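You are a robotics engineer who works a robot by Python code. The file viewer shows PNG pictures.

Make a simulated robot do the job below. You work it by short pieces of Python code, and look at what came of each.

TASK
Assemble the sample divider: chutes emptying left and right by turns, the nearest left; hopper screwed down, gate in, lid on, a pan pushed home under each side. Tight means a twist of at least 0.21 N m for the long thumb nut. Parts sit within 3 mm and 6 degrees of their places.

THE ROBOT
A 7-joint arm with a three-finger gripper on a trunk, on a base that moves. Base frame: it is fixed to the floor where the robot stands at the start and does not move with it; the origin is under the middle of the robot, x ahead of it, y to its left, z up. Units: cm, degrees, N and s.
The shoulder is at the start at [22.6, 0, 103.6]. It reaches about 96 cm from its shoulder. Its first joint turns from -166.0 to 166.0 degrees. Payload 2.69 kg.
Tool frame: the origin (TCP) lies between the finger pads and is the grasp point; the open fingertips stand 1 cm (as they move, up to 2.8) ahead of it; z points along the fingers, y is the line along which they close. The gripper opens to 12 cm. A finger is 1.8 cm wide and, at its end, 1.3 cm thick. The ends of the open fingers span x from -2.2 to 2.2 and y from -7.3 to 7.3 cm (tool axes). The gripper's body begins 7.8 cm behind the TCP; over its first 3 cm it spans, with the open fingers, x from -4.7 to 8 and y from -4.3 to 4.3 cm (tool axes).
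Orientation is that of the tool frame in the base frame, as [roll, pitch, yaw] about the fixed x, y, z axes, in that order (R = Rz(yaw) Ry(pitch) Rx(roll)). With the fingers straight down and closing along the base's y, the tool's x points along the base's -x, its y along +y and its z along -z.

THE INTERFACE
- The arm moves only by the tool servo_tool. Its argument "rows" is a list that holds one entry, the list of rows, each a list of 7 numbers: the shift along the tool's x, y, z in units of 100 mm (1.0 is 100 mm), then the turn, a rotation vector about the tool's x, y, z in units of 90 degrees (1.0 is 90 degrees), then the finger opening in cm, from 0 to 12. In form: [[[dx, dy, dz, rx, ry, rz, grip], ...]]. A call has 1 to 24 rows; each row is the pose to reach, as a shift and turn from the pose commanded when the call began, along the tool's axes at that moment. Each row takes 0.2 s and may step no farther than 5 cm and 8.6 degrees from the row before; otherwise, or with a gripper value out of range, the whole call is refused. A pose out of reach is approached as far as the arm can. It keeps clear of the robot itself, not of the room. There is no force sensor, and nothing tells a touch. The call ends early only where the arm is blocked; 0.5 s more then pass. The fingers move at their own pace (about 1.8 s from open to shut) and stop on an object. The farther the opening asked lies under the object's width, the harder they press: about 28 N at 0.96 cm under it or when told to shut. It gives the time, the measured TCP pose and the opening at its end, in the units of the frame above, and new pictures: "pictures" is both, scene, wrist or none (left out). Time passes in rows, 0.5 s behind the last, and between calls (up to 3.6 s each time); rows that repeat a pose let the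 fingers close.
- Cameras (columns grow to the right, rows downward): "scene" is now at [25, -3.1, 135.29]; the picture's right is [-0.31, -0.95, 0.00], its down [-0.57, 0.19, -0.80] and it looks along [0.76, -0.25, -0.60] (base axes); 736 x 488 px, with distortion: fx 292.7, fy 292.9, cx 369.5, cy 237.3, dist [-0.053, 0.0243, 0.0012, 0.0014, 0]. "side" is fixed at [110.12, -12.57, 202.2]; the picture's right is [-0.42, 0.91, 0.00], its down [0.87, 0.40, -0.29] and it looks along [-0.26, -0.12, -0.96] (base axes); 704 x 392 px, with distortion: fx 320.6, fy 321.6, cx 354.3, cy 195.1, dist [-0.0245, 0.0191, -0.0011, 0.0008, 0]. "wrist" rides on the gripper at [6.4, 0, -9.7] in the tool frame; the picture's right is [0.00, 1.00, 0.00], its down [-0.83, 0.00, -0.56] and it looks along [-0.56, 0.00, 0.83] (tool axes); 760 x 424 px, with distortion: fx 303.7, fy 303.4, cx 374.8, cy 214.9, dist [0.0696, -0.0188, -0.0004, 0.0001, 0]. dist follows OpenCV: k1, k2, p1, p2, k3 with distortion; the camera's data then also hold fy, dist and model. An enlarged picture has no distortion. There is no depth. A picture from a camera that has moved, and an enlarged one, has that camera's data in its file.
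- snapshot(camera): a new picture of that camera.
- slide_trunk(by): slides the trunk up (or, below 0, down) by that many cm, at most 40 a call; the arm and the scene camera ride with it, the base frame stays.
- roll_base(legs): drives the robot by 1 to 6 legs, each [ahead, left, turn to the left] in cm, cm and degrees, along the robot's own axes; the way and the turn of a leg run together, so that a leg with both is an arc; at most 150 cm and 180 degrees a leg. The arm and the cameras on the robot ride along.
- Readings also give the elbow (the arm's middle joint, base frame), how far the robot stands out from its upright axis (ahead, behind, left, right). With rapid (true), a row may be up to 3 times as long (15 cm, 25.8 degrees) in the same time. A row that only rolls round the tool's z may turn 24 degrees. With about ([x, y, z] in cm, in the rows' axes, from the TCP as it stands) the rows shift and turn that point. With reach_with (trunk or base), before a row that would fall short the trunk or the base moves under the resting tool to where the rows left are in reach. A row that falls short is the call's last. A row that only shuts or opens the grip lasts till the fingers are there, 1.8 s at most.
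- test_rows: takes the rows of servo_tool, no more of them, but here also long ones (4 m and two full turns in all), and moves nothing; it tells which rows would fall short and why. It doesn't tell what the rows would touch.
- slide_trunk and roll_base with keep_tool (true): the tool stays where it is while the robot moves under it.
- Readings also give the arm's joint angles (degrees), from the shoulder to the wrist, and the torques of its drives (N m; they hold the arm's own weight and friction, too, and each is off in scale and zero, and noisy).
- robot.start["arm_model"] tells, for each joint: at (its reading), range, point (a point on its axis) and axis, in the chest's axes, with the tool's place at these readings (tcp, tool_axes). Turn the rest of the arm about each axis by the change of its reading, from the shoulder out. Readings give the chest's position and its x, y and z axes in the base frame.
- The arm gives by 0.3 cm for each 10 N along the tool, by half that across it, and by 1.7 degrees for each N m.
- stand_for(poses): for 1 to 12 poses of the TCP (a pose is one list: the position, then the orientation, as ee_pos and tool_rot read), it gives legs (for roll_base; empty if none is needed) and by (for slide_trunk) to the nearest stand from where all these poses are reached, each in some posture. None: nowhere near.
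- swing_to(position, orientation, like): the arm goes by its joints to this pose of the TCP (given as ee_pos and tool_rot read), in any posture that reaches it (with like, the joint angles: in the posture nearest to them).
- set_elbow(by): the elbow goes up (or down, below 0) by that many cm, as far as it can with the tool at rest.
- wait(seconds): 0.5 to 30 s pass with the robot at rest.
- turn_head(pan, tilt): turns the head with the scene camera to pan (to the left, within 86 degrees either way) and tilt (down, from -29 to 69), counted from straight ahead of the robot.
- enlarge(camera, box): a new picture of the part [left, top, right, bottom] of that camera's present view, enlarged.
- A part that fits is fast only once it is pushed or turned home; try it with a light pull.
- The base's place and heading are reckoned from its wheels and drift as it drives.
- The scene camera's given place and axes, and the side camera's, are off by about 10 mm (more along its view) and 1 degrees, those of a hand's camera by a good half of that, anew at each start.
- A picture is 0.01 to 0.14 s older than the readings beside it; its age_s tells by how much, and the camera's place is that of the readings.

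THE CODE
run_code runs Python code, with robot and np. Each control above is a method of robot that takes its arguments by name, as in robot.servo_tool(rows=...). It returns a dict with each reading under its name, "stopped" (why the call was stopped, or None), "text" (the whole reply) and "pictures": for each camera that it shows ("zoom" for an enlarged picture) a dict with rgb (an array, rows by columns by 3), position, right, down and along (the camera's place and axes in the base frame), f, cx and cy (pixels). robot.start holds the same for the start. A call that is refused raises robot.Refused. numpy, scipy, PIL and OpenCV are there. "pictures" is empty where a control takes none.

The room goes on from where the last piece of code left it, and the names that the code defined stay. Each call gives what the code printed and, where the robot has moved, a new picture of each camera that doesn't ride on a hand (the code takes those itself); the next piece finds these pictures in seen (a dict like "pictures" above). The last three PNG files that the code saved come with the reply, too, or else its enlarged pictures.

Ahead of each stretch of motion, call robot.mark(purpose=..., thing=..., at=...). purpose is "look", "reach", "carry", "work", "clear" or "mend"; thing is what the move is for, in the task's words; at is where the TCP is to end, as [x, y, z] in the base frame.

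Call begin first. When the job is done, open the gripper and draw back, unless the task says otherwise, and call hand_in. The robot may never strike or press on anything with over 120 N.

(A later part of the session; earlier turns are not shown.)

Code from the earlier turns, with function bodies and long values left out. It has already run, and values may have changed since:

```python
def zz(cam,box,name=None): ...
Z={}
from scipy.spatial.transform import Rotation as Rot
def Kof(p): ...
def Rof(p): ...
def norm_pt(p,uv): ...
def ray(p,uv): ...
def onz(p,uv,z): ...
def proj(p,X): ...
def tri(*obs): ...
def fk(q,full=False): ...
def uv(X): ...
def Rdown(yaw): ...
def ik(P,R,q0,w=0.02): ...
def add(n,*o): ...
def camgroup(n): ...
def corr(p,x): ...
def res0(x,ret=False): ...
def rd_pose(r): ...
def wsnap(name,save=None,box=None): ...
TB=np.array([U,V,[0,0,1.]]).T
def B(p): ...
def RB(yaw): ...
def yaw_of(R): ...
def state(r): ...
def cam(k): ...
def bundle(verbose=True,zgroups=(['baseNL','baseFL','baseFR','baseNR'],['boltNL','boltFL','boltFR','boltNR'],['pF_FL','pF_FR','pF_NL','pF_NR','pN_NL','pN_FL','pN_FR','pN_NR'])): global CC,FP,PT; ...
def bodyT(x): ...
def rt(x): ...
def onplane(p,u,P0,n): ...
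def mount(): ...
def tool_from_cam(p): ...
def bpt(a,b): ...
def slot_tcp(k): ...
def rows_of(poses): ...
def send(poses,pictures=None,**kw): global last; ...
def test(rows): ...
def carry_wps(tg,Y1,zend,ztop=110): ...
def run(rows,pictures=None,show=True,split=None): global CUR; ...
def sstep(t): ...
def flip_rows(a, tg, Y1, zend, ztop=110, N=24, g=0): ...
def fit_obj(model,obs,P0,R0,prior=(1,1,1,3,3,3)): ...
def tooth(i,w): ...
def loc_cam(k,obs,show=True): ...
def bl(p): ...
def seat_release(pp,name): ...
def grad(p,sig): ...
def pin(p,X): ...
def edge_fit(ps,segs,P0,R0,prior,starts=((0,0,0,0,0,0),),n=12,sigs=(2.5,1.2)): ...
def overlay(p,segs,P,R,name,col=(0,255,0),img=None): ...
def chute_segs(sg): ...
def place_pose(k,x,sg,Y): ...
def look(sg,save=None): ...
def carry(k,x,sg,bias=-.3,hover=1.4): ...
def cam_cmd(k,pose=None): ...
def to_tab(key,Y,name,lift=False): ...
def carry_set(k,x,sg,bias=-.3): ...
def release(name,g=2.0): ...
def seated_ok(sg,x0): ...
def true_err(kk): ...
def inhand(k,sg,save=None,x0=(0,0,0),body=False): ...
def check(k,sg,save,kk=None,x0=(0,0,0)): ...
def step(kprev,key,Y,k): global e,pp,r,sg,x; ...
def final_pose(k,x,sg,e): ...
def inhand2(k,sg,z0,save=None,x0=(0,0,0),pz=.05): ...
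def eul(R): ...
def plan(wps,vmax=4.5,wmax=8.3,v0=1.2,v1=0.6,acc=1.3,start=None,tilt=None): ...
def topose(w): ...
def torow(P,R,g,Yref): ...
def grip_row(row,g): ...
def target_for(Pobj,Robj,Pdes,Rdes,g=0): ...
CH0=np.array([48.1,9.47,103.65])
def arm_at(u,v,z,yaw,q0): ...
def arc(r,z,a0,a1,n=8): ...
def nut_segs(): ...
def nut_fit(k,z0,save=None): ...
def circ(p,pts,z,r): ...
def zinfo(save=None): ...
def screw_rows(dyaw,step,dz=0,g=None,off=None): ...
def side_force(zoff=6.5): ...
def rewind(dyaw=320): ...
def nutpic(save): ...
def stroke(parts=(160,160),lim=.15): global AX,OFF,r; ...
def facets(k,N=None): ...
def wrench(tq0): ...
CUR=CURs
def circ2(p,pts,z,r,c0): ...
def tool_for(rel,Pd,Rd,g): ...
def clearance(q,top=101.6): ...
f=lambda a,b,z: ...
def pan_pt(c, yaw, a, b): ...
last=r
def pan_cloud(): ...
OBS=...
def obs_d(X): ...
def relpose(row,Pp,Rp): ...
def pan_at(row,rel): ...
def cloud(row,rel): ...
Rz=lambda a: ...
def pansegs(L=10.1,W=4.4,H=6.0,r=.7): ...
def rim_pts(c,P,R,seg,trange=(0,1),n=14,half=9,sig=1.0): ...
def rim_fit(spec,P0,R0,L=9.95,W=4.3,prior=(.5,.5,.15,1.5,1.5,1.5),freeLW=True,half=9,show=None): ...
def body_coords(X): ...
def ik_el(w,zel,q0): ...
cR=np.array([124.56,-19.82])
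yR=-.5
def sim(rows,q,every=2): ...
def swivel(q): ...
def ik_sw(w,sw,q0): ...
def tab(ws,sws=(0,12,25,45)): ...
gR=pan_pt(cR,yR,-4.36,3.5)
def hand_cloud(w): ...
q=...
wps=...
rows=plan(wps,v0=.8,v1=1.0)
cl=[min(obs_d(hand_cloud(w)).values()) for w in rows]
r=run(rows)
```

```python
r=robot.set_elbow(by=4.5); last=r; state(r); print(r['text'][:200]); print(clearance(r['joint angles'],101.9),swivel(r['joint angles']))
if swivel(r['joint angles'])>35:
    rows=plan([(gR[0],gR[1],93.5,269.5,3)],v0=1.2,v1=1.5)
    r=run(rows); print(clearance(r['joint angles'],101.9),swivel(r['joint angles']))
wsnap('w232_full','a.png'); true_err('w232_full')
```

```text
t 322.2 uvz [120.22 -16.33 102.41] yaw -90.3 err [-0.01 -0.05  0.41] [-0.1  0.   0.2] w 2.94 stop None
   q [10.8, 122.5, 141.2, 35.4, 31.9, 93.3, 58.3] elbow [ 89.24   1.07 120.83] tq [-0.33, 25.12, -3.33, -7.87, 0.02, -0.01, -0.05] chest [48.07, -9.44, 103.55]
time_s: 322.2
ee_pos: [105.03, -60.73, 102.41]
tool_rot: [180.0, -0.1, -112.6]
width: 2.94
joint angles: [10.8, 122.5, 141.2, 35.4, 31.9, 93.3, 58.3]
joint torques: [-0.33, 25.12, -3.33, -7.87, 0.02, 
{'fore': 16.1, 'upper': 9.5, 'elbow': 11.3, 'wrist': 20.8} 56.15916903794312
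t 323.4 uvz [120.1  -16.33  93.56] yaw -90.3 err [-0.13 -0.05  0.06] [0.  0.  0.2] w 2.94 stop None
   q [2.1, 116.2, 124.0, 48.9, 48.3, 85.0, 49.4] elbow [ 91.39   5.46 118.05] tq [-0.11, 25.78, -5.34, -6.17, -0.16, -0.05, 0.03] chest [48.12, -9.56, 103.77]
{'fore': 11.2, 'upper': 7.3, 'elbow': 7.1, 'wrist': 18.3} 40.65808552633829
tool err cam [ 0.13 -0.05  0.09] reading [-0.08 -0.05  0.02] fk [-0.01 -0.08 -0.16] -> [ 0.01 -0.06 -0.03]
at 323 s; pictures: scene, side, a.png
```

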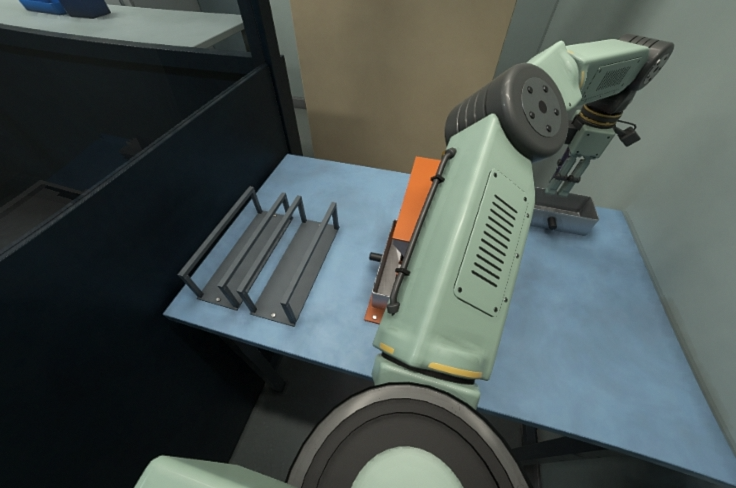

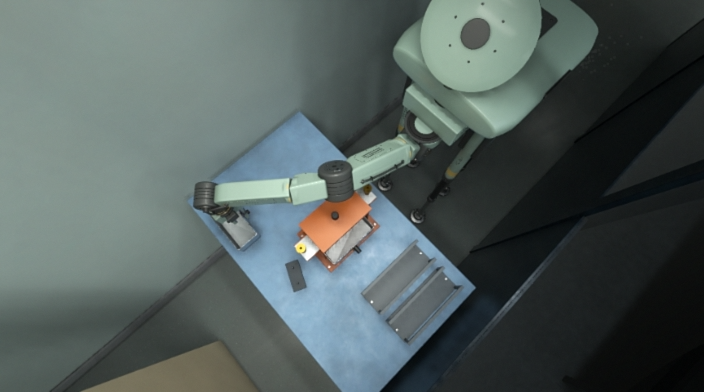

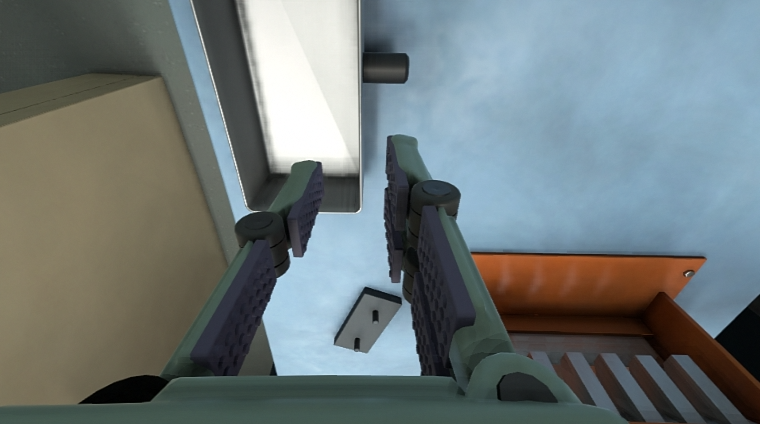

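```python
def minnorm(q,rows,sub=6,kn=0.0,qref=None):
    q=np.array(q,float); out=[]
    p,R=fk(q); prev=None
    for w in rows:
        P=np.array(w[:3])-CH0; Rw=Rdown(w[3])
        p0,R0=fk(q); rv=Rot.from_matrix(Rw@R0.T).as_rotvec()
        for t in np.linspace(0,1,sub+1)[1:]:
            Pt=p0+(P-p0)*t; Rt=Rot.from_rotvec(rv*t).as_matrix()@R0
            for _ in range(3):
                p,R,pts,ax=fk(q,True); J=np.array([np.r_[np.cross(ax[i],p-pts[i]),30*ax[i]] for i in range(7)]).T
                q=q+np.degrees(np.linalg.pinv(J)@np.r_[Pt-p,30*Rot.from_matrix(Rt@R.T).as_rotvec()])
        out.append(q.copy())
    return out
qa=[10.8, 122.5, 141.2, 35.4, 31.9, 93.3, 58.3]
o=minnorm(qa,[(gR[0],gR[1],z,269.5) for z in (99,96,93.5)]); print(o[-1].round(1),swivel(o[-1]),'actual',last['joint angles'])
o=minnorm(last['joint angles'],[(gR[0],gR[1],z,269.5) for z in (90,87.5,85,83.35)])
for q in o: print(q.round(1),round(swivel(q)),clearance(q,101.9))
for sw in (50,55,58):
    q=ik_sw((gR[0],gR[1],93.5,269.5),sw,np.array(last['joint angles'])); print('start',sw,q.round(1),(fk(q,True)[2][3]+CH0).round(1))
    q=minnorm(q,[(gR[0],gR[1],z,269.5) for z in (90,87.5,85,83.35)])[-1]; print('   ',q.round(1),round(swivel(q)),clearance(q,101.9))
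cw=cam('w232_full'); Pt,Rt=tool_from_cam(cw)
for n,p,z in [('rim left end',(361.5,212),83.65),('wall',(360,0),83.65),('handle top edge',(390,53),81.2),('handle bot edge',(390,83),81.2)]:
    X=onz(cw,p,z); print(n,uv(X).round(2),(Rt.T@(X-Pt)).round(2))
```

```text
[  7.5 121.1 141.7  48.3  32.5  80.8  55. ] 57.22829959500637 actual [2.1, 116.2, 124.0, 48.9, 48.3, 85.0, 49.4]
[  1.5 114.2 124.8  51.2  49.2  81.5  48.7] 41 {'fore': 9.7, 'upper': 6.7, 'elbow': 5.8, 'wrist': 18.1}
[  1.2 112.7 125.4  52.6  49.9  79.   48. ] 41 {'fore': 8.6, 'upper': 6.2, 'elbow': 4.8, 'wrist': 18.1}
[  1.1 111.1 126.2  53.6  50.7  76.7  47.5] 41 {'fore': 7.3, 'upper': 5.6, 'elbow': 3.7, 'wrist': 18.1}
[  1.1 109.9 126.7  54.1  51.2  75.2  47.2] 41 {'fore': 6.5, 'upper': 5.2, 'elbow': 2.9, 'wrist': 18.1}
start 50 [  5.  119.1 133.9  48.3  39.5  82.6  52.6] [ 90.4   4.1 119. ]
    [  4.1 113.1 136.2  54.1  42.   72.1  50.3] 50 {'fore': 8.3, 'upper': 6.3, 'elbow': 4.9, 'wrist': 18.1}
start 55 [  6.7 120.5 139.3  48.3  34.7  81.3  54.3] [ 90.    3.4 119.6]
    [  6.  114.6 141.4  54.1  37.   70.7  52.1] 55 {'fore': 9.1, 'upper': 6.9, 'elbow': 5.9, 'wrist': 18.1}
start 58 [  7.8 121.2 142.6  48.3  31.8  80.7  55.3] [ 89.7   3.  119.9]
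    [  7.2 115.4 144.6  54.1  33.9  69.9  53.3] 58 {'fore': 9.5, 'upper': 7.2, 'elbow': 6.4, 'wrist': 18.1}
rim left end [120.32  -9.83  83.65] [-6.5   0.06  9.94]
wall [120.21 -23.32  83.65] [6.99 0.1  9.93]
handle top edge [118.39 -20.65  81.2 ] [ 4.33  1.94 12.39]
handle bot edge [118.31 -18.86  81.2 ] [ 2.54  2.02 12.39]
at 323 s; pictures: none, as the robot has not moved
```

```python
rows=plan([(120.25,-16.22,87.6,269.4,3)],v0=1.5,v1=1.2)
print(len(rows))
r=run(rows); print(clearance(r['joint angles'],101.9),swivel(r['joint angles']))
wsnap('w233_full','a.png'); true_err('w233_full')
Z['sd_pR3']=zz('side',[198,180,290,260],'b.png')
```

```text
3
t 324.4 uvz [120.04 -16.33  87.78] yaw -90.3 err [-0.21 -0.11  0.18] [0.  0.1 0.3] w 2.94 stop None
   q [-0.5, 110.7, 119.3, 52.9, 55.6, 81.3, 46.1] elbow [ 92.29   6.79 114.6 ] tq [0.55, 25.61, -6.69, -6.07, -0.07, 0.09, 0.04] chest [48.1, -9.44, 103.61]
{'fore': 7.4, 'upper': 5.5, 'elbow': 3.7, 'wrist': 18.0} 34.79240350579534
tool err cam [ 0.12 -0.03 -0.08] reading [-0.16 -0.11  0.14] fk [ 0.01 -0.08  0.05] -> [-0.01 -0.08  0.04]
at 324 s; pictures: scene, side, a.png, b.png
```

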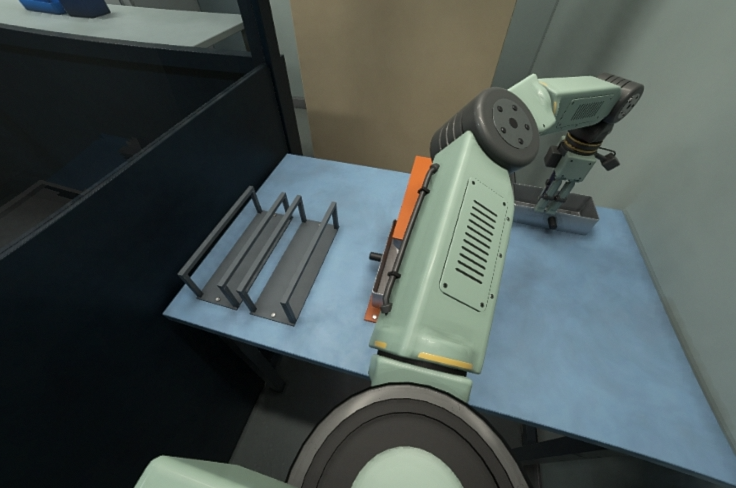

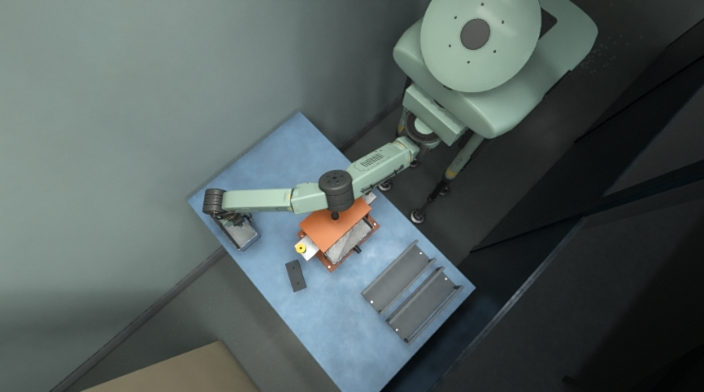

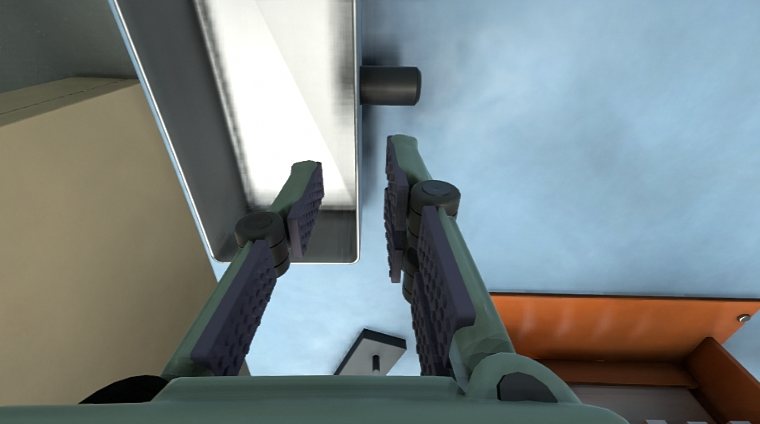

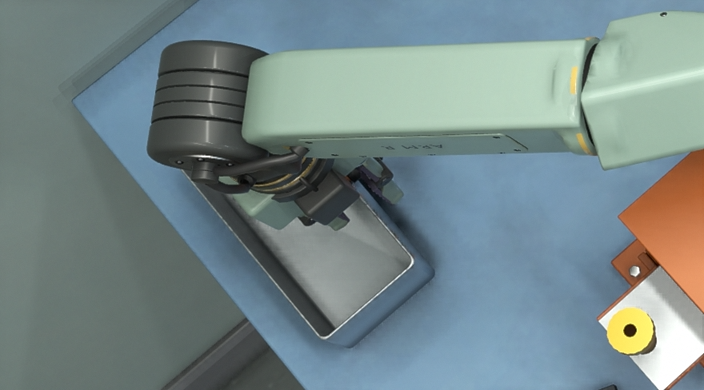

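```python
cw=cam('w233_full'); Pt,Rt=tool_from_cam(cw)
for n,p,z in [('rim left end',(358,262),83.65),('wall',(353.5,0),83.65),('handle top edge',(395,67),81.2),('handle bot edge',(395,105),81.2)]:
    X=onz(cw,p,z); print(n,uv(X).round(2),(Rt.T@(X-Pt)).round(2))
r=robot.set_elbow(by=3.7); last=r; state(r); print(clearance(r['joint angles'],101.9),swivel(r['joint angles']))
wsnap('w234_full'); e=true_err('w234_full')
```

```text
rim left end [120.35 -10.    83.65] [-6.25  0.04  3.87]
wall [120.26 -23.16  83.65] [6.91 0.07 3.88]
handle top edge [118.43 -20.63  81.2 ] [4.38 1.91 6.33]
handle bot edge [118.34 -18.86  81.2 ] [2.61 2.01 6.33]
t 325.4 uvz [120.12 -16.36  87.81] yaw -90.3 err [-0.13 -0.14  0.21] [-0.1 -0.1  0.3] w 2.94 stop None
   q [5.0, 117.2, 138.0, 53.0, 37.9, 75.2, 51.8] elbow [ 90.9    4.05 118.17] tq [0.11, 25.43, -4.65, -8.08, -0.05, 0.11, 0.04] chest [48.08, -9.44, 103.6]
{'fore': 11.3, 'upper': 7.7, 'elbow': 7.4, 'wrist': 18.0} 53.171246771334346
tool err cam [ 0.12 -0.13  0.18] reading [-0.08 -0.14  0.17] fk [ 0.04 -0.11  0.15] -> [ 0.03 -0.13  0.16]
at 325 s; pictures: scene, side
```

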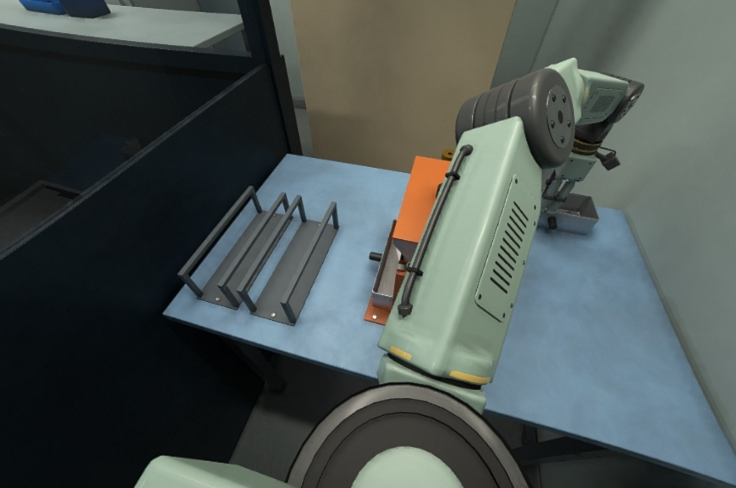

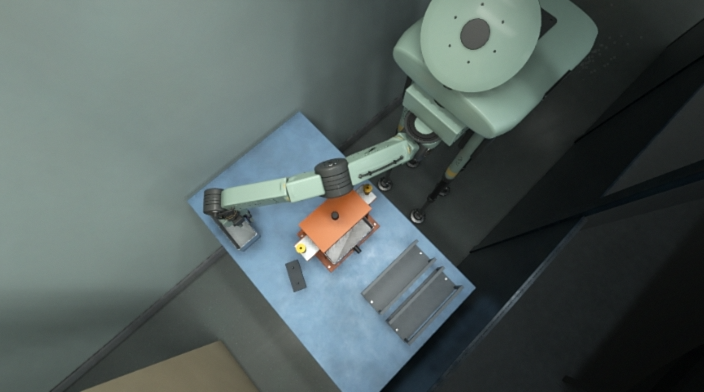

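```python
gr=np.r_[120.2,-16.1,83.3,269.3,1.8,0,0]
rows=np.array([[120.22,-16.14,84.9,269.35,2.3,0,0],gr,grip_row(gr,0)])
r=run(rows); print(clearance(r['joint angles'],101.9),swivel(r['joint angles']))
wsnap('w235_full','a.png'); eR=true_err('w235_full')
Z['sd_pR4']=zz('side',[198,180,290,260],'b.png')
```

```text
t 326.9 uvz [120.33 -16.18  83.5 ] yaw -90.8 err [ 0.13 -0.08  0.2 ] [-0.1  0.  -0.1] w 0.33 stop None
   q [1.6, 111.5, 130.2, 54.9, 47.7, 73.7, 48.5] elbow [ 92.1    5.75 114.88] tq [0.48, 26.09, -6.27, -7.16, -0.08, -0.06, 0.0] chest [48.09, -9.43, 103.66]
{'fore': 7.3, 'upper': 5.7, 'elbow': 3.8, 'wrist': 17.8} 44.62008985549446
tool err cam [0.24 0.05 0.07] reading [ 0.18 -0.08  0.16] fk [ 0.08  0.11 -0.01] -> [0.16 0.03 0.06]
at 327 s; pictures: scene, side, a.png, b.png
```

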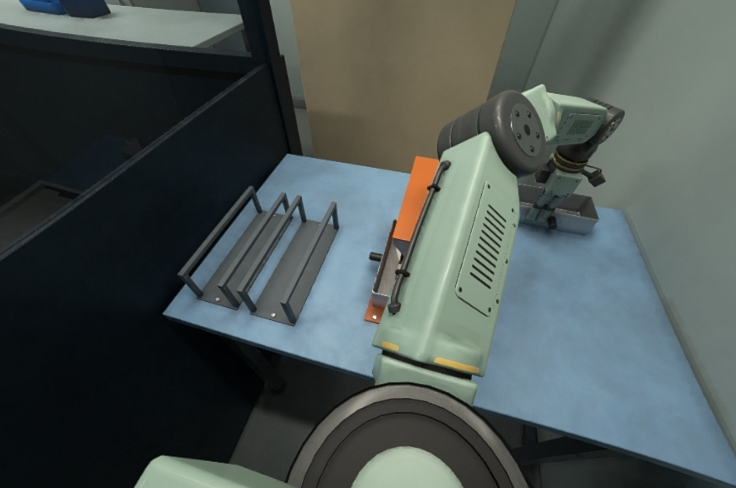

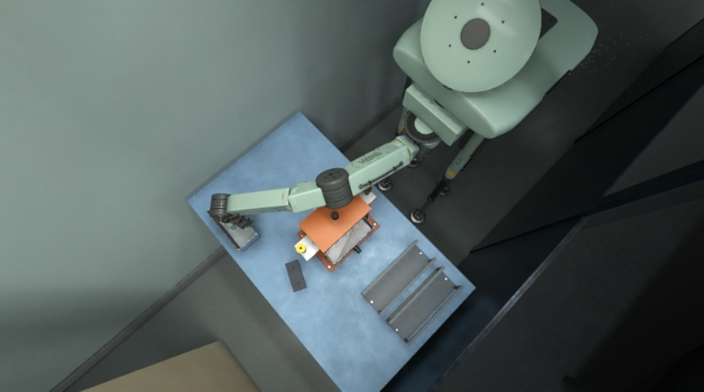

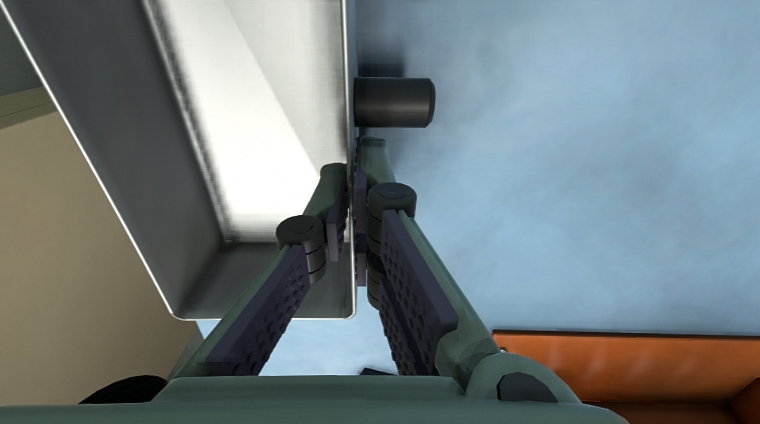

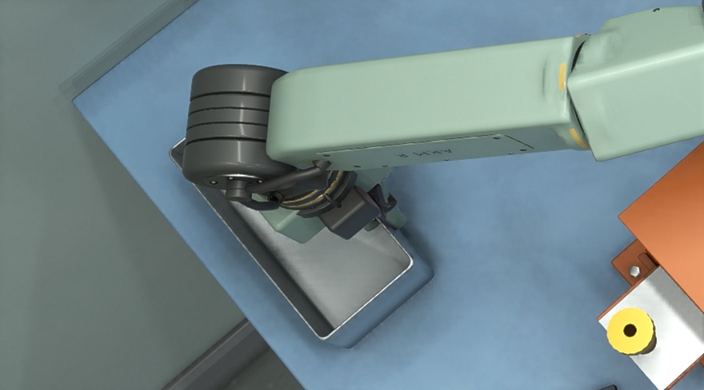

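```python
gr=CUR.copy()
relR=relpose(gr+np.r_[eR,0,0,0,0],B([cR[0],cR[1],77.7]),TB@Rz(yR)); print(relR[0])
OBS['wall']=([60,-60,70],[140,-41.7,150])
uT=96.62-relR[0][0]; print(uT)
mid=(116.5,-14.8,88.5,288,0)
r1=plan([(gr[0]-.5,gr[1]+.1,88.3,271,0,2.5),mid],v0=.8,v1=1.5)
r2=plan([(104,-8.3,88.3,348,0,5),(uT,-6.9,85,359.3,0)],start=r1[-1],v0=1.5)
q=np.array(last['joint angles'])
for w in np.vstack([r1,r2]):
    d=obs_d(cloud(w,relR)); h=obs_d(hand_cloud(w)); q=ik_sw(w,12,q); c12=clearance(q,101.9); c25=clearance(ik_sw(w,25,q),101.9)
    print(w[:4].round(1),'pan',min(d.values()),min(d,key=d.get),'hand',min(h.values()),'sw12',min(c12['fore'],c12['elbow'],c12['upper']),'sw25',min(c25['fore'],c25['elbow'],c25['upper']))
robot.mark(purpose='carry',thing='right pan',at=bl([uT,-2.6,83.85]))
r=run(r1); print(clearance(r['joint angles'],101.9),swivel(r['joint angles']))
wsnap('w236_full','a.png'); true_err('w236_full')
```

```text
[ 3.7  -4.25  5.66]
92.91855111491
[120.1 -16.1  84.7 269.8] pan 11.8 wall hand 15.1 sw12 -2.6 sw25 0.3
[119.6 -16.   87.2 271.5] pan 11.9 wall hand 15.1 sw12 -1.3 sw25 1.7
[118.3 -15.5  88.4 278.3] pan 12.1 plate hand 14.9 sw12 -0.4 sw25 2.9
[117.2 -15.1  88.5 284.2] pan 10.9 plate hand 14.3 sw12 0.1 sw25 3.5
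[116.5 -14.8  88.5 288. ] pan 10.3 plate hand 13.5 sw12 0.5 sw25 4.0
[115.7 -14.4  88.5 291.8] pan 9.6 plate hand 12.6 sw12 1.0 sw25 4.5
[114.5 -13.7  88.5 297.7] pan 8.6 plate hand 11.4 sw12 2.0 sw25 5.3
[112.9 -12.9  88.4 305.5] pan 7.0 plate hand 10.3 sw12 2.8 sw25 6.6
[111.2 -12.   88.4 313.4] pan 5.3 plate hand 9.0 sw12 3.4 sw25 7.3
[109.5 -11.2  88.4 321.4] pan 4.5 plate hand 7.7 sw12 4.2 sw25 7.4
[107.9 -10.3  88.4 329.3] pan 3.8 body hand 7.0 sw12 4.2 sw25 7.5
[105.9  -9.5  88.2 337.3] pan 3.2 body hand 6.6 sw12 4.2 sw25 7.7
[103.4  -8.6  87.9 345.2] pan 2.8 body hand 6.2 sw12 4.3 sw25 7.4
[ 99.7  -7.8  87.  352.4] pan 2.5 body hand 5.9 sw12 4.1 sw25 6.7
[ 96.3  -7.3  86.  355.9] pan 2.1 plate hand 5.7 sw12 3.4 sw25 6.1
[ 94.   -7.   85.3 358.2] pan 1.5 plate hand 5.6 sw12 3.3 sw25 5.9
[ 92.9  -6.9  85.  359.3] pan 1.1 plate hand 5.6 sw12 3.4 sw25 5.7
t 328.4 uvz [116.3  -14.85  88.55] yaw -71.9 err [-0.2  -0.05  0.05] [0.03 0.22 0.1 ] w 0.33 stop None
   q [-9.1, 112.7, 111.1, 67.7, 60.6, 80.9, 19.9] elbow [ 92.26  11.62 116.29] tq [-0.29, 25.42, -9.3, -5.63, -0.05, -0.22, -0.03] chest [48.24, -9.58, 103.56]
{'fore': 8.0, 'upper': 6.4, 'elbow': 5.3, 'wrist': 14.8} 29.674872402421833
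tool err cam [0.11 0.11 0.08] reading [-0.15 -0.05  0.01] fk [-0.03  0.04  0.17] -> [-0.03  0.04  0.1 ]
at 328 s; pictures: scene, side, a.png
```

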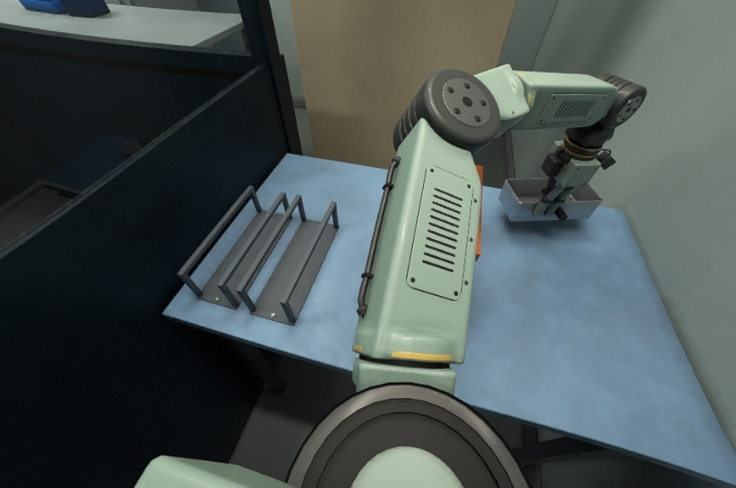

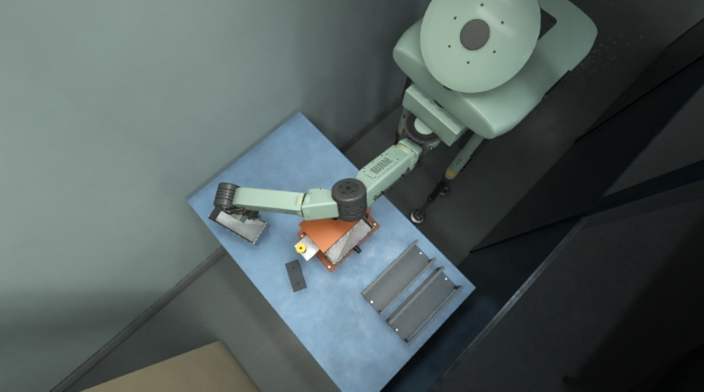

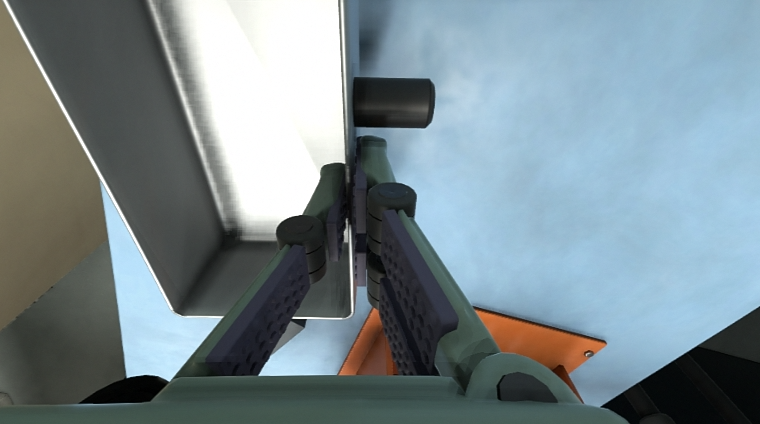

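```python
r2=plan([(104,-8.6,88.8,348,0,5),(uT,-6.9,85.1,359.3,0)],v0=1.5)
print(len(r2))
r=run(r2); print(clearance(r['joint angles'],101.9),swivel(r['joint angles']))
wsnap('w237_full','a.png'); e=true_err('w237_full')
Z['s2_pRa']=zz('scene',[445,235,555,335],'b.png')
Z['sd_pRa']=zz('side',[275,165,365,245],'c.png')
```

```text
12
t 331.2 uvz [92.81 -6.91 85.19] yaw -0.8 err [-0.11 -0.01  0.09] [-0.3  0.1 -0.1] w 0.33 stop None
   q [-39.3, 107.1, 89.7, 126.6, 75.8, 79.9, -85.4] elbow [ 86.94  28.3  114.26] tq [0.35, 14.39, -10.24, -3.52, -0.03, 0.19, 0.04] chest [48.21, -9.56, 103.59]
{'fore': 4.4, 'upper': 10.5, 'elbow': 10.6, 'wrist': 4.7} 15.235020071967737
tool err cam [-0.05 -0.01  0.12] reading [-0.06 -0.01  0.05] fk [-0.07 -0.01  0.22] -> [-0.06 -0.01  0.14]
at 331 s; pictures: scene, side, a.png, b.png, c.png
```

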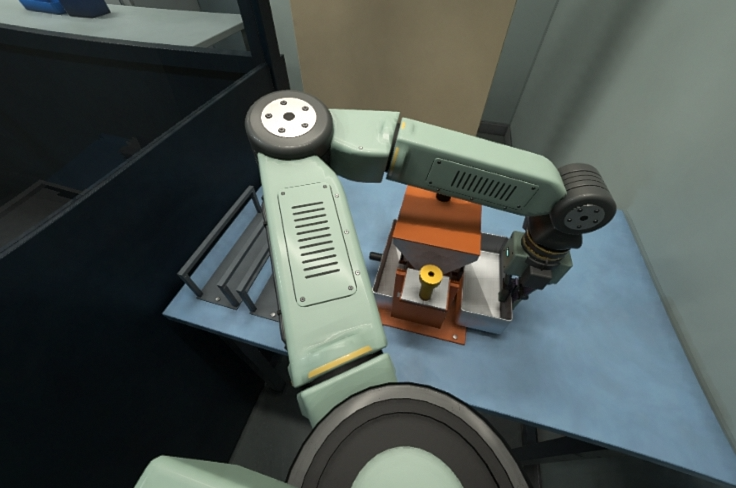

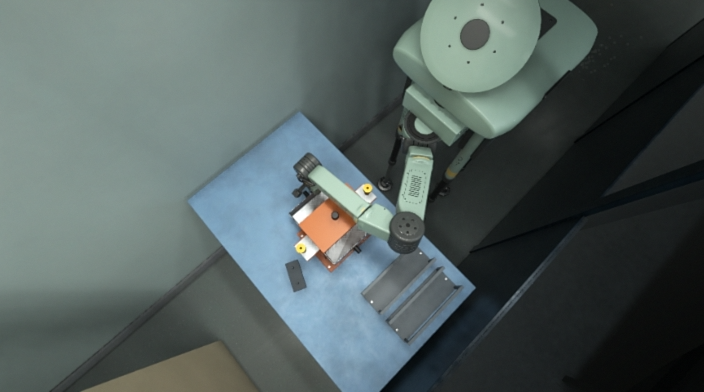

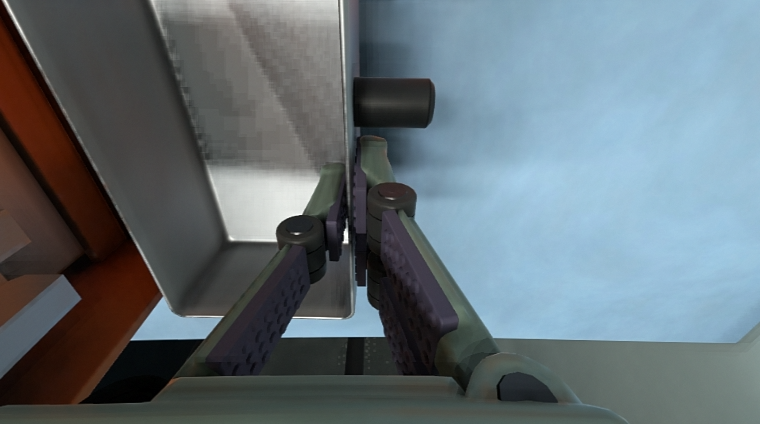

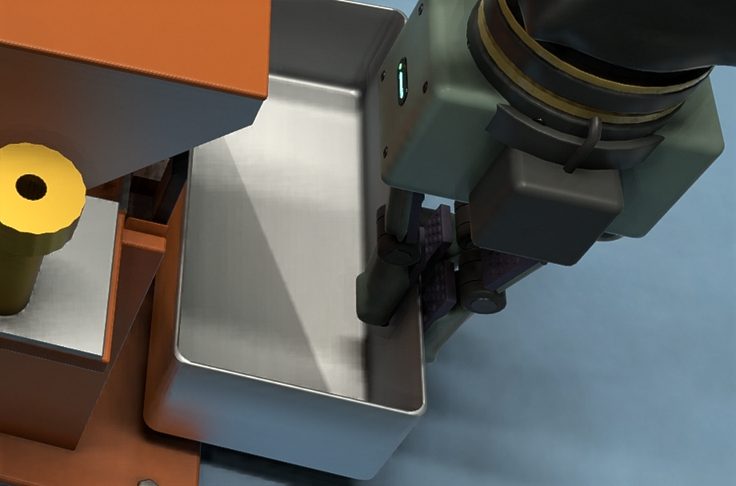

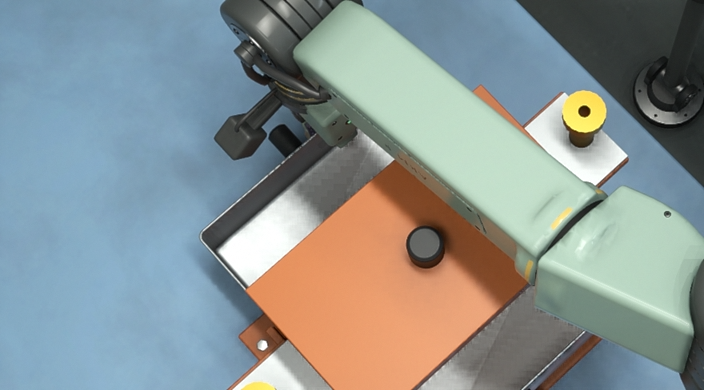

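```python
Pp,Rp=pan_at(CUR+np.r_[e,0,0,0,0],relR); print(uv(Pp),eul(Rp))
Rp2=Rp@Rot.from_euler('y',1.3,degrees=True).as_matrix(); Pp2=Pp+B([0,-.1,-.1])
spec=[('s2_pRa','rim_p',(0,1)),('s2_pRa','rim_in',(.5,1)),('s2_pRa','rim_out',(.8,1)),('s2_pRa','rim_m',(0,.25)),
('sd_pRa','rim_m',(0,.55)),('sd_pRa','rim_out',(0,.5)),
('w237_full','rim_in',(0.35,1)),('w237_full','rim_out',(0.3,.55)),('w237_full','rim_p',(0,1))]
P1,R1=rim_fit(spec,Pp2,Rp2,L=10.0,W=4.37,freeLW=False,show=[('s2_pRa','a.png'),('sd_pRa','b.png'),('w237_full','c.png')])
print('in body frame',body_coords(P1))
for a in (-4.4,4.4):
    for b in (-10.05,10.05): print(a,b,body_coords(P1+R1@[a,b,0]).round(2),body_coords(P1+R1@[a,b,6]).round(2))
```

```text
[96.61 -2.71 79.58] [ 0.   0.  89.5]
centre [96.79 -2.79 79.51] eul [-0.17  2.09 88.77] L,W 10.0 4.37
   s2_pRa rim_p 14 0.01 0.01
   s2_pRa rim_in 8 -0.02 0.05
   s2_pRa rim_out 14 0.01 0.02
   s2_pRa rim_m 0 None None
   sd_pRa rim_m 14 -0.01 0.01
   sd_pRa rim_out 14 0.01 0.02
   w237_full rim_in 12 0.0 0.01
   w237_full rim_out 12 -0.01 0.01
   w237_full rim_p 4 0.01 0.03
in body frame [  0.17 -11.96  79.51]
-4.4 -10.05 [ 10.17 -16.49  79.7 ] [ 10.15 -16.27  85.7 ]
-4.4 10.05 [ -9.93 -16.23  79.64] [ -9.95 -16.01  85.64]
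4.4 -10.05 [10.28 -7.69 79.38] [10.26 -7.47 85.37]
4.4 10.05 [-9.82 -7.44 79.32] [-9.84 -7.22 85.32]
at 331 s; pictures: a.png, b.png, c.png
```

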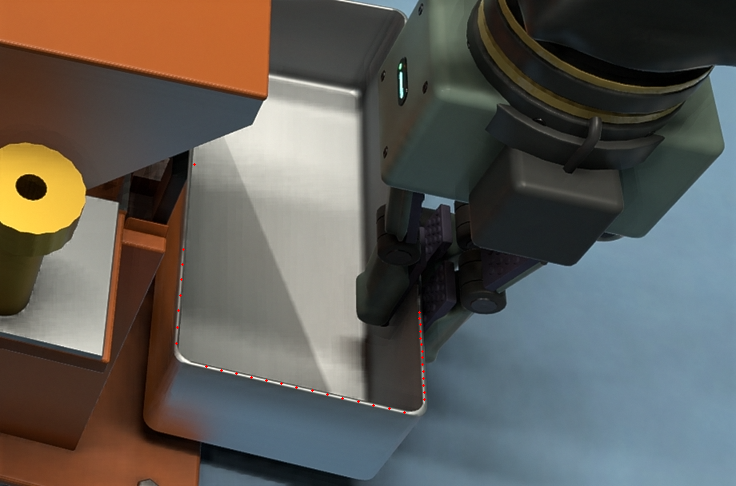

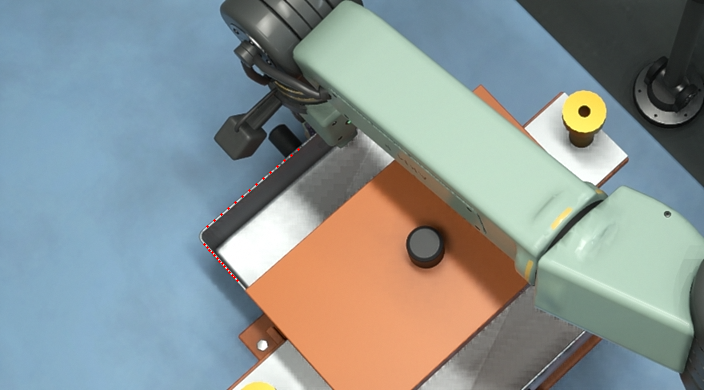

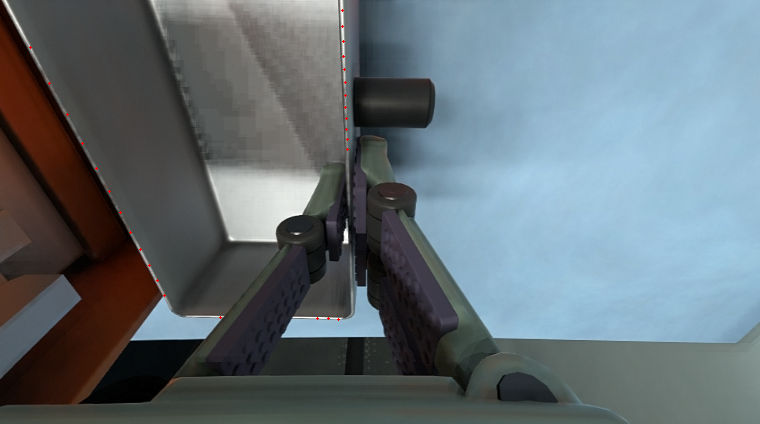

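```python
wps=[(92.82,-5.6,84.35,360.0,0,1,1.5),(92.84,-2.7,84.28,360.0,0,.4,1.5),(92.84,-2.65,83.8,360.0,0,0,.6)]
rows=plan(wps,v0=.7,v1=.3,acc=.7)
print(rows.round(2))
print(clearance(minnorm(last['joint angles'],rows)[-1],101.9))
robot.mark(purpose='carry',thing='right pan',at=bl(rows[-1][:3]))
r=run(rows); print(clearance(r['joint angles'],101.9),swivel(r['joint angles']))
wsnap('w238_full','a.png'); e=true_err('w238_full')
Z['s2_pRb']=zz('scene',[430,235,540,335],'b.png')
Z['sd_pRb']=zz('side',[280,175,360,245],'c.png')
spec=[('s2_pRb','rim_p',(0,.7)),('s2_pRb','rim_out',(.8,1)),
('sd_pRb','rim_m',(0,.2)),('sd_pRb','rim_out',(0,.45)),
('w238_full','rim_in',(0.35,1)),('w238_full','rim_out',(0.3,.55)),('w238_full','rim_p',(0,1))]
P1,R1=rim_fit(spec,B([96.66,1.6,78.33]),TB@Rz(89.5)@Rot.from_euler('y',.7,degrees=True).as_matrix(),L=10.0,W=4.37,freeLW=False)
print('in body frame',body_coords(P1))
```

```text
[[ 92.86  -6.18  84.68 359.69   0.     0.     0.  ]
 [ 92.83  -5.    84.35 359.98   0.     0.     0.  ]
 [ 92.83  -3.74  84.31 360.     0.     0.     0.  ]
 [ 92.84  -2.8   84.23 360.     0.     0.     0.  ]
 [ 92.84  -2.65  83.8  360.     0.     0.     0.  ]]
{'fore': 2.7, 'upper': 11.9, 'elbow': 13.0, 'wrist': 0.5}
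t 332.5 uvz [92.77 -2.86 84.11] yaw 0.1 err [-0.07 -0.21  0.31] [ 0.  -0.2  0.1] w 0.33 stop None
   q [-46.2, 106.5, 90.8, 129.7, 77.8, 78.9, -82.5] elbow [ 84.57  32.03 113.75] tq [0.38, 12.6, -8.02, -2.9, 0.02, -0.03, 0.05] chest [48.2, -9.55, 103.6]
{'fore': 3.0, 'upper': 12.0, 'elbow': 13.1, 'wrist': 0.6} 15.32074723222857
tool err cam [ 0.13 -0.06  0.19] reading [-0.02 -0.21  0.27] fk [ 0.14 -0.12  0.25] -> [ 0.09 -0.13  0.24]
centre [96.8   1.53 78.43] eul [-0.55  0.7  89.83] L,W 10.0 4.37
   s2_pRb rim_p 14 0.0 0.01
   s2_pRb rim_out 13 0.01 0.02
   sd_pRb rim_m 3 -0.01 0.03
   sd_pRb rim_out 14 0.02 0.02
   w238_full rim_in 2 -0.02 0.0
   w238_full rim_out 11 -0.02 0.02
   w238_full rim_p 7 -0.0 0.01
in body frame [ 0.15 -7.64 78.43]
at 333 s; pictures: scene, side, a.png, b.png, c.png
```

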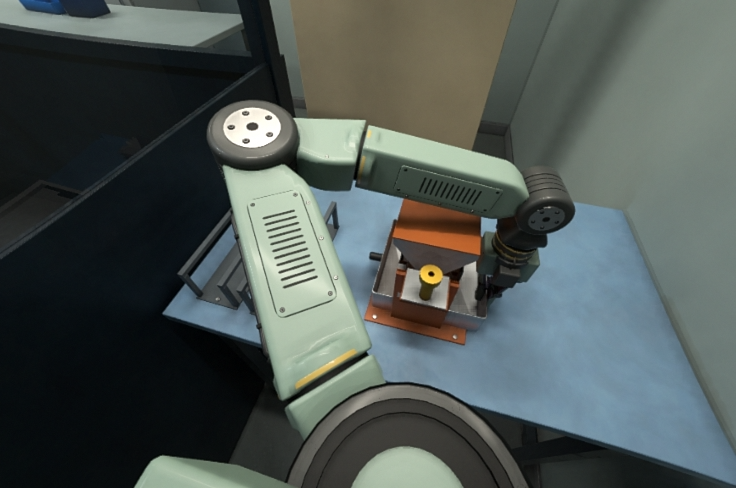

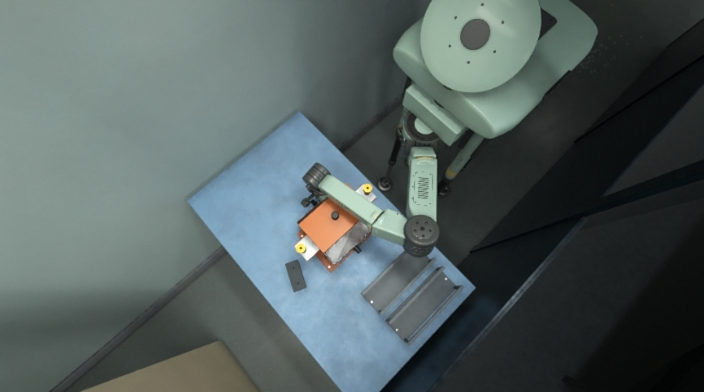

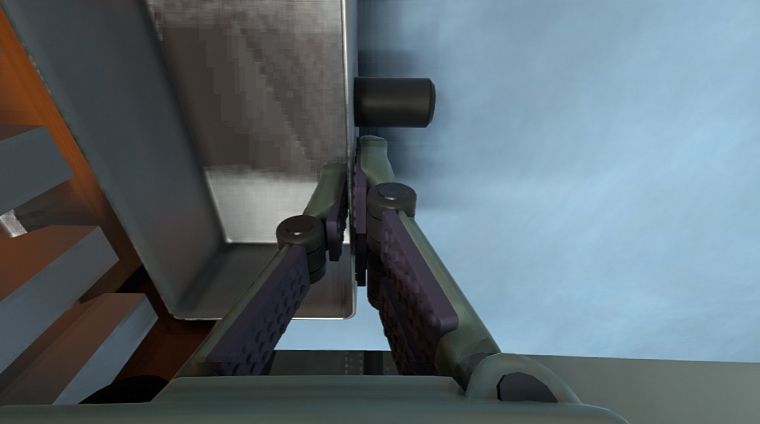

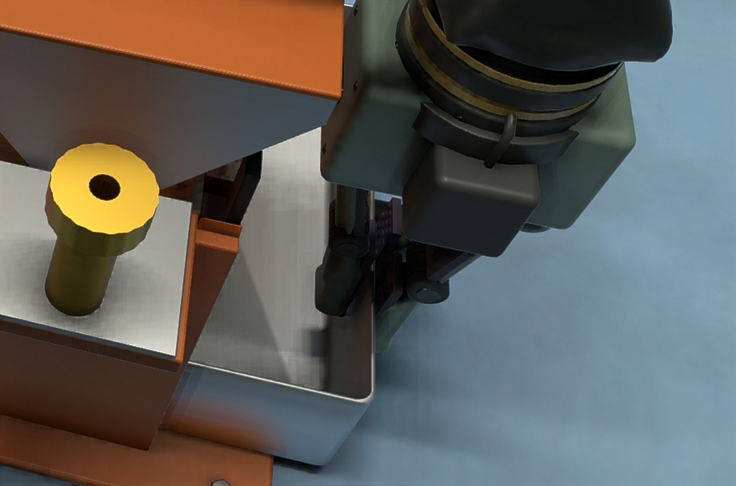

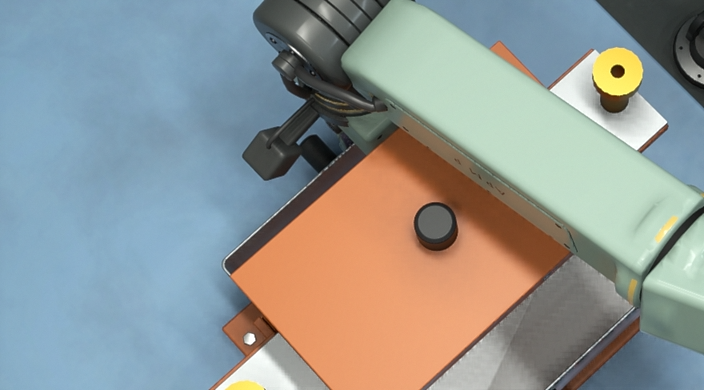

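```python
w=np.array([92.66,-2.65,83.66,359.8,0,0,0])
r=run(np.array([w]),show=False)
robot.mark(purpose='clear',thing='right pan',at=bl(w[:3]))
r=run(np.array([grip_row(w,1.4)]),show=False)
wps=[(92.7,-2.75,87.8,359.7,1.4,1.0,2.5),(96.55,-7.9,87.8,359.5,0.4,1.6),(96.55,-7.9,83.75,359.5,0)]
rows=plan(wps,v0=1.0,v1=.7)
print([clearance(q,101.9)['fore'] for q in minnorm(last['joint angles'],rows)])
robot.mark(purpose='reach',thing='right pan handle',at=bl(rows[-1][:3]))
r=run(rows); print(clearance(r['joint angles'],101.9),swivel(r['joint angles']))
tq_free=np.array(r['joint torques'])
wsnap('w239_full','a.png'); true_err('w239_full')
Z['s2_pRc']=zz('scene',[430,225,550,335],'b.png')
Z['sd_pRc']=zz('side',[280,175,360,245],'c.png')
spec=[('s2_pRc','rim_p',(0,.7)),('s2_pRc','rim_out',(.5,1)),
('sd_pRc','rim_m',(0,.2)),('sd_pRc','rim_out',(0,.3)),
('w239_full','rim_out',(0.3,.8))]
P1,R1=rim_fit(spec,B([96.66,1.55,78.33]),TB@Rz(89.6),L=10.0,W=4.37,freeLW=False,prior=(.5,.5,.03,.2,.2,1.5))
print('in body frame',body_coords(P1))
```

```text
[3.9, 5.6, 5.7, 5.1, 3.3, 2.4]
t 335.4 uvz [96.49 -7.88 83.72] yaw -0.4 err [-0.06  0.02 -0.03] [-0.   0.   0.1] w 0.02 stop None
   q [-35.8, 105.2, 93.3, 119.8, 78.2, 79.6, -82.1] elbow [ 88.32  26.93 113.04] tq [-0.5, 15.53, -10.12, -2.57, -0.03, -0.08, -0.06] chest [48.18, -9.49, 103.91]
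{'fore': 2.2, 'upper': 9.3, 'elbow': 8.5, 'wrist': 5.7} 14.799947222585695
tool err cam [-0.02  0.02  0.07] reading [-0.01  0.02 -0.07] fk [-0.   -0.02 -0.19] -> [-0.01  0.   -0.07]
centre [96.67  1.63 78.34] eul [-0.01  0.03 89.52] L,W 10.0 4.37
   s2_pRc rim_p 11 0.0 0.01
   s2_pRc rim_out 14 -0.0 0.02
   sd_pRc rim_m 4 -0.03 0.03
   sd_pRc rim_out 14 0.01 0.01
   w239_full rim_out 8 -0.04 0.02
in body frame [ 0.02 -7.54 78.34]
at 335 s; pictures: scene, side, a.png, b.png, c.png
```

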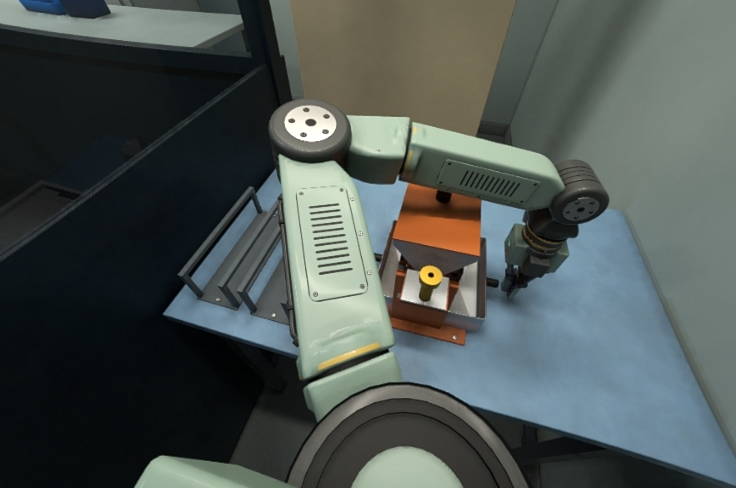

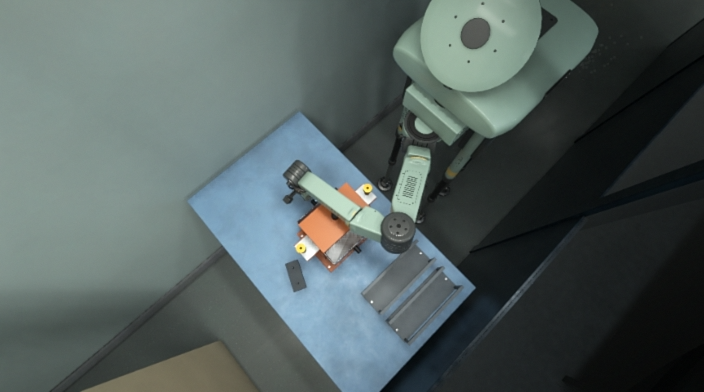

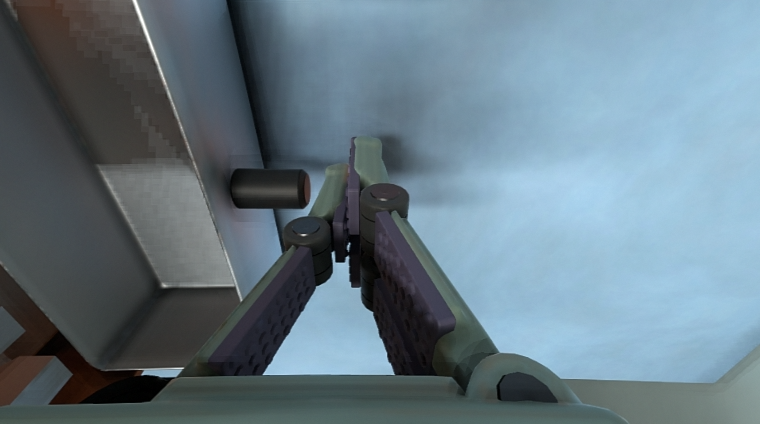

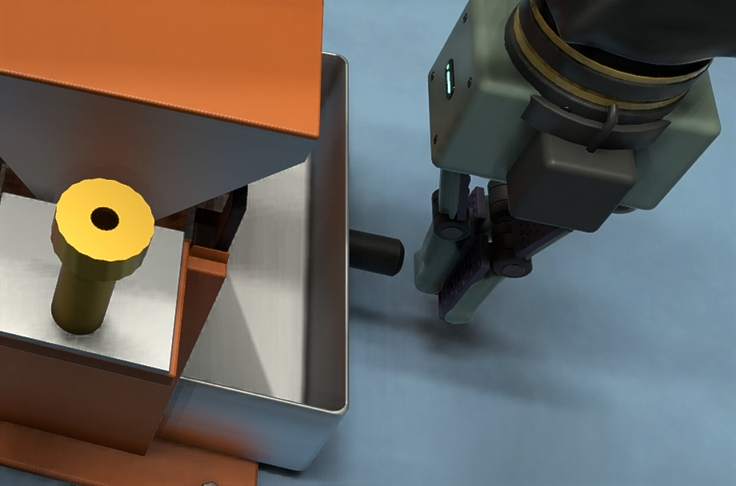

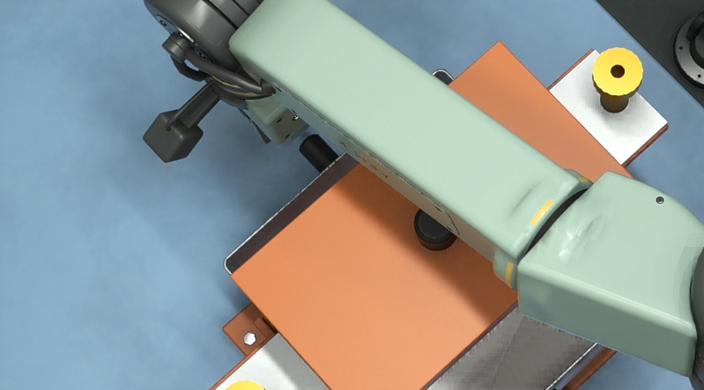

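```python
rows=plan([(96.54,-4.12,83.85,359.5,0)],vmax=1.0,v0=.7,v1=.15,acc=.3)
print([clearance(q,101.9)['fore'] for q in minnorm(last['joint angles'],rows)])
robot.mark(purpose='work',thing='right pan',at=bl(rows[-1][:3]))
r=run(rows); print(clearance(r['joint angles'],101.9),swivel(r['joint angles']))
print('wrench',wrench(tq_free))
wsnap('w240_full','a.png'); true_err('w240_full')
Z['s2_pRd']=zz('scene',[420,235,530,350],'b.png')
Z['sd_pRd']=zz('side',[280,175,360,245],'c.png')
spec=[('s2_pRd','rim_p',(0,.35)),('s2_pRd','rim_out',(.75,1)),('w240_full','rim_out',(0.3,.8))]
P1,R1=rim_fit(spec,B([96.7,4.4,78.33]),TB@Rz(89.5),L=10.0,W=4.37,freeLW=False,prior=(.5,.5,.03,.2,.2,1.5))
print('in body frame',body_coords(P1))
```

```text
[2.2, 2.0, 1.9, 1.9, 1.8, 1.7]
t 336.8 uvz [96.53 -4.39 83.97] yaw -0.4 err [-0.01 -0.27  0.12] [-0.5 -0.1  0.1] w 0.02 stop None
   q [-42.1, 105.4, 92.5, 122.4, 78.2, 79.3, -78.6] elbow [ 86.23  30.34 113.28] tq [-1.47, 14.84, -8.83, -2.64, 0.11, 0.81, 0.01] chest [48.16, -9.52, 103.9]
{'fore': 1.7, 'upper': 10.9, 'elbow': 11.1, 'wrist': 2.0} 14.707827379113082
wrench [ 0.22  2.87 -2.03  0.13  0.11 -0.07]
tool err cam [-0.05 -0.19 -0.1 ] reading [ 0.04 -0.27  0.08] fk [ 0.12 -0.17 -0.09] -> [ 0.04 -0.21 -0.04]
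centre [96.76  4.29 78.33] eul [-0.   -0.01 88.91] L,W 10.0 4.37
   s2_pRd rim_p 13 -0.0 0.01
   s2_pRd rim_out 14 -0.0 0.01
   w240_full rim_out 8 0.02 0.07
in body frame [ 0.09 -4.88 78.33]
at 337 s; pictures: scene, side, a.png, b.png, c.png
```

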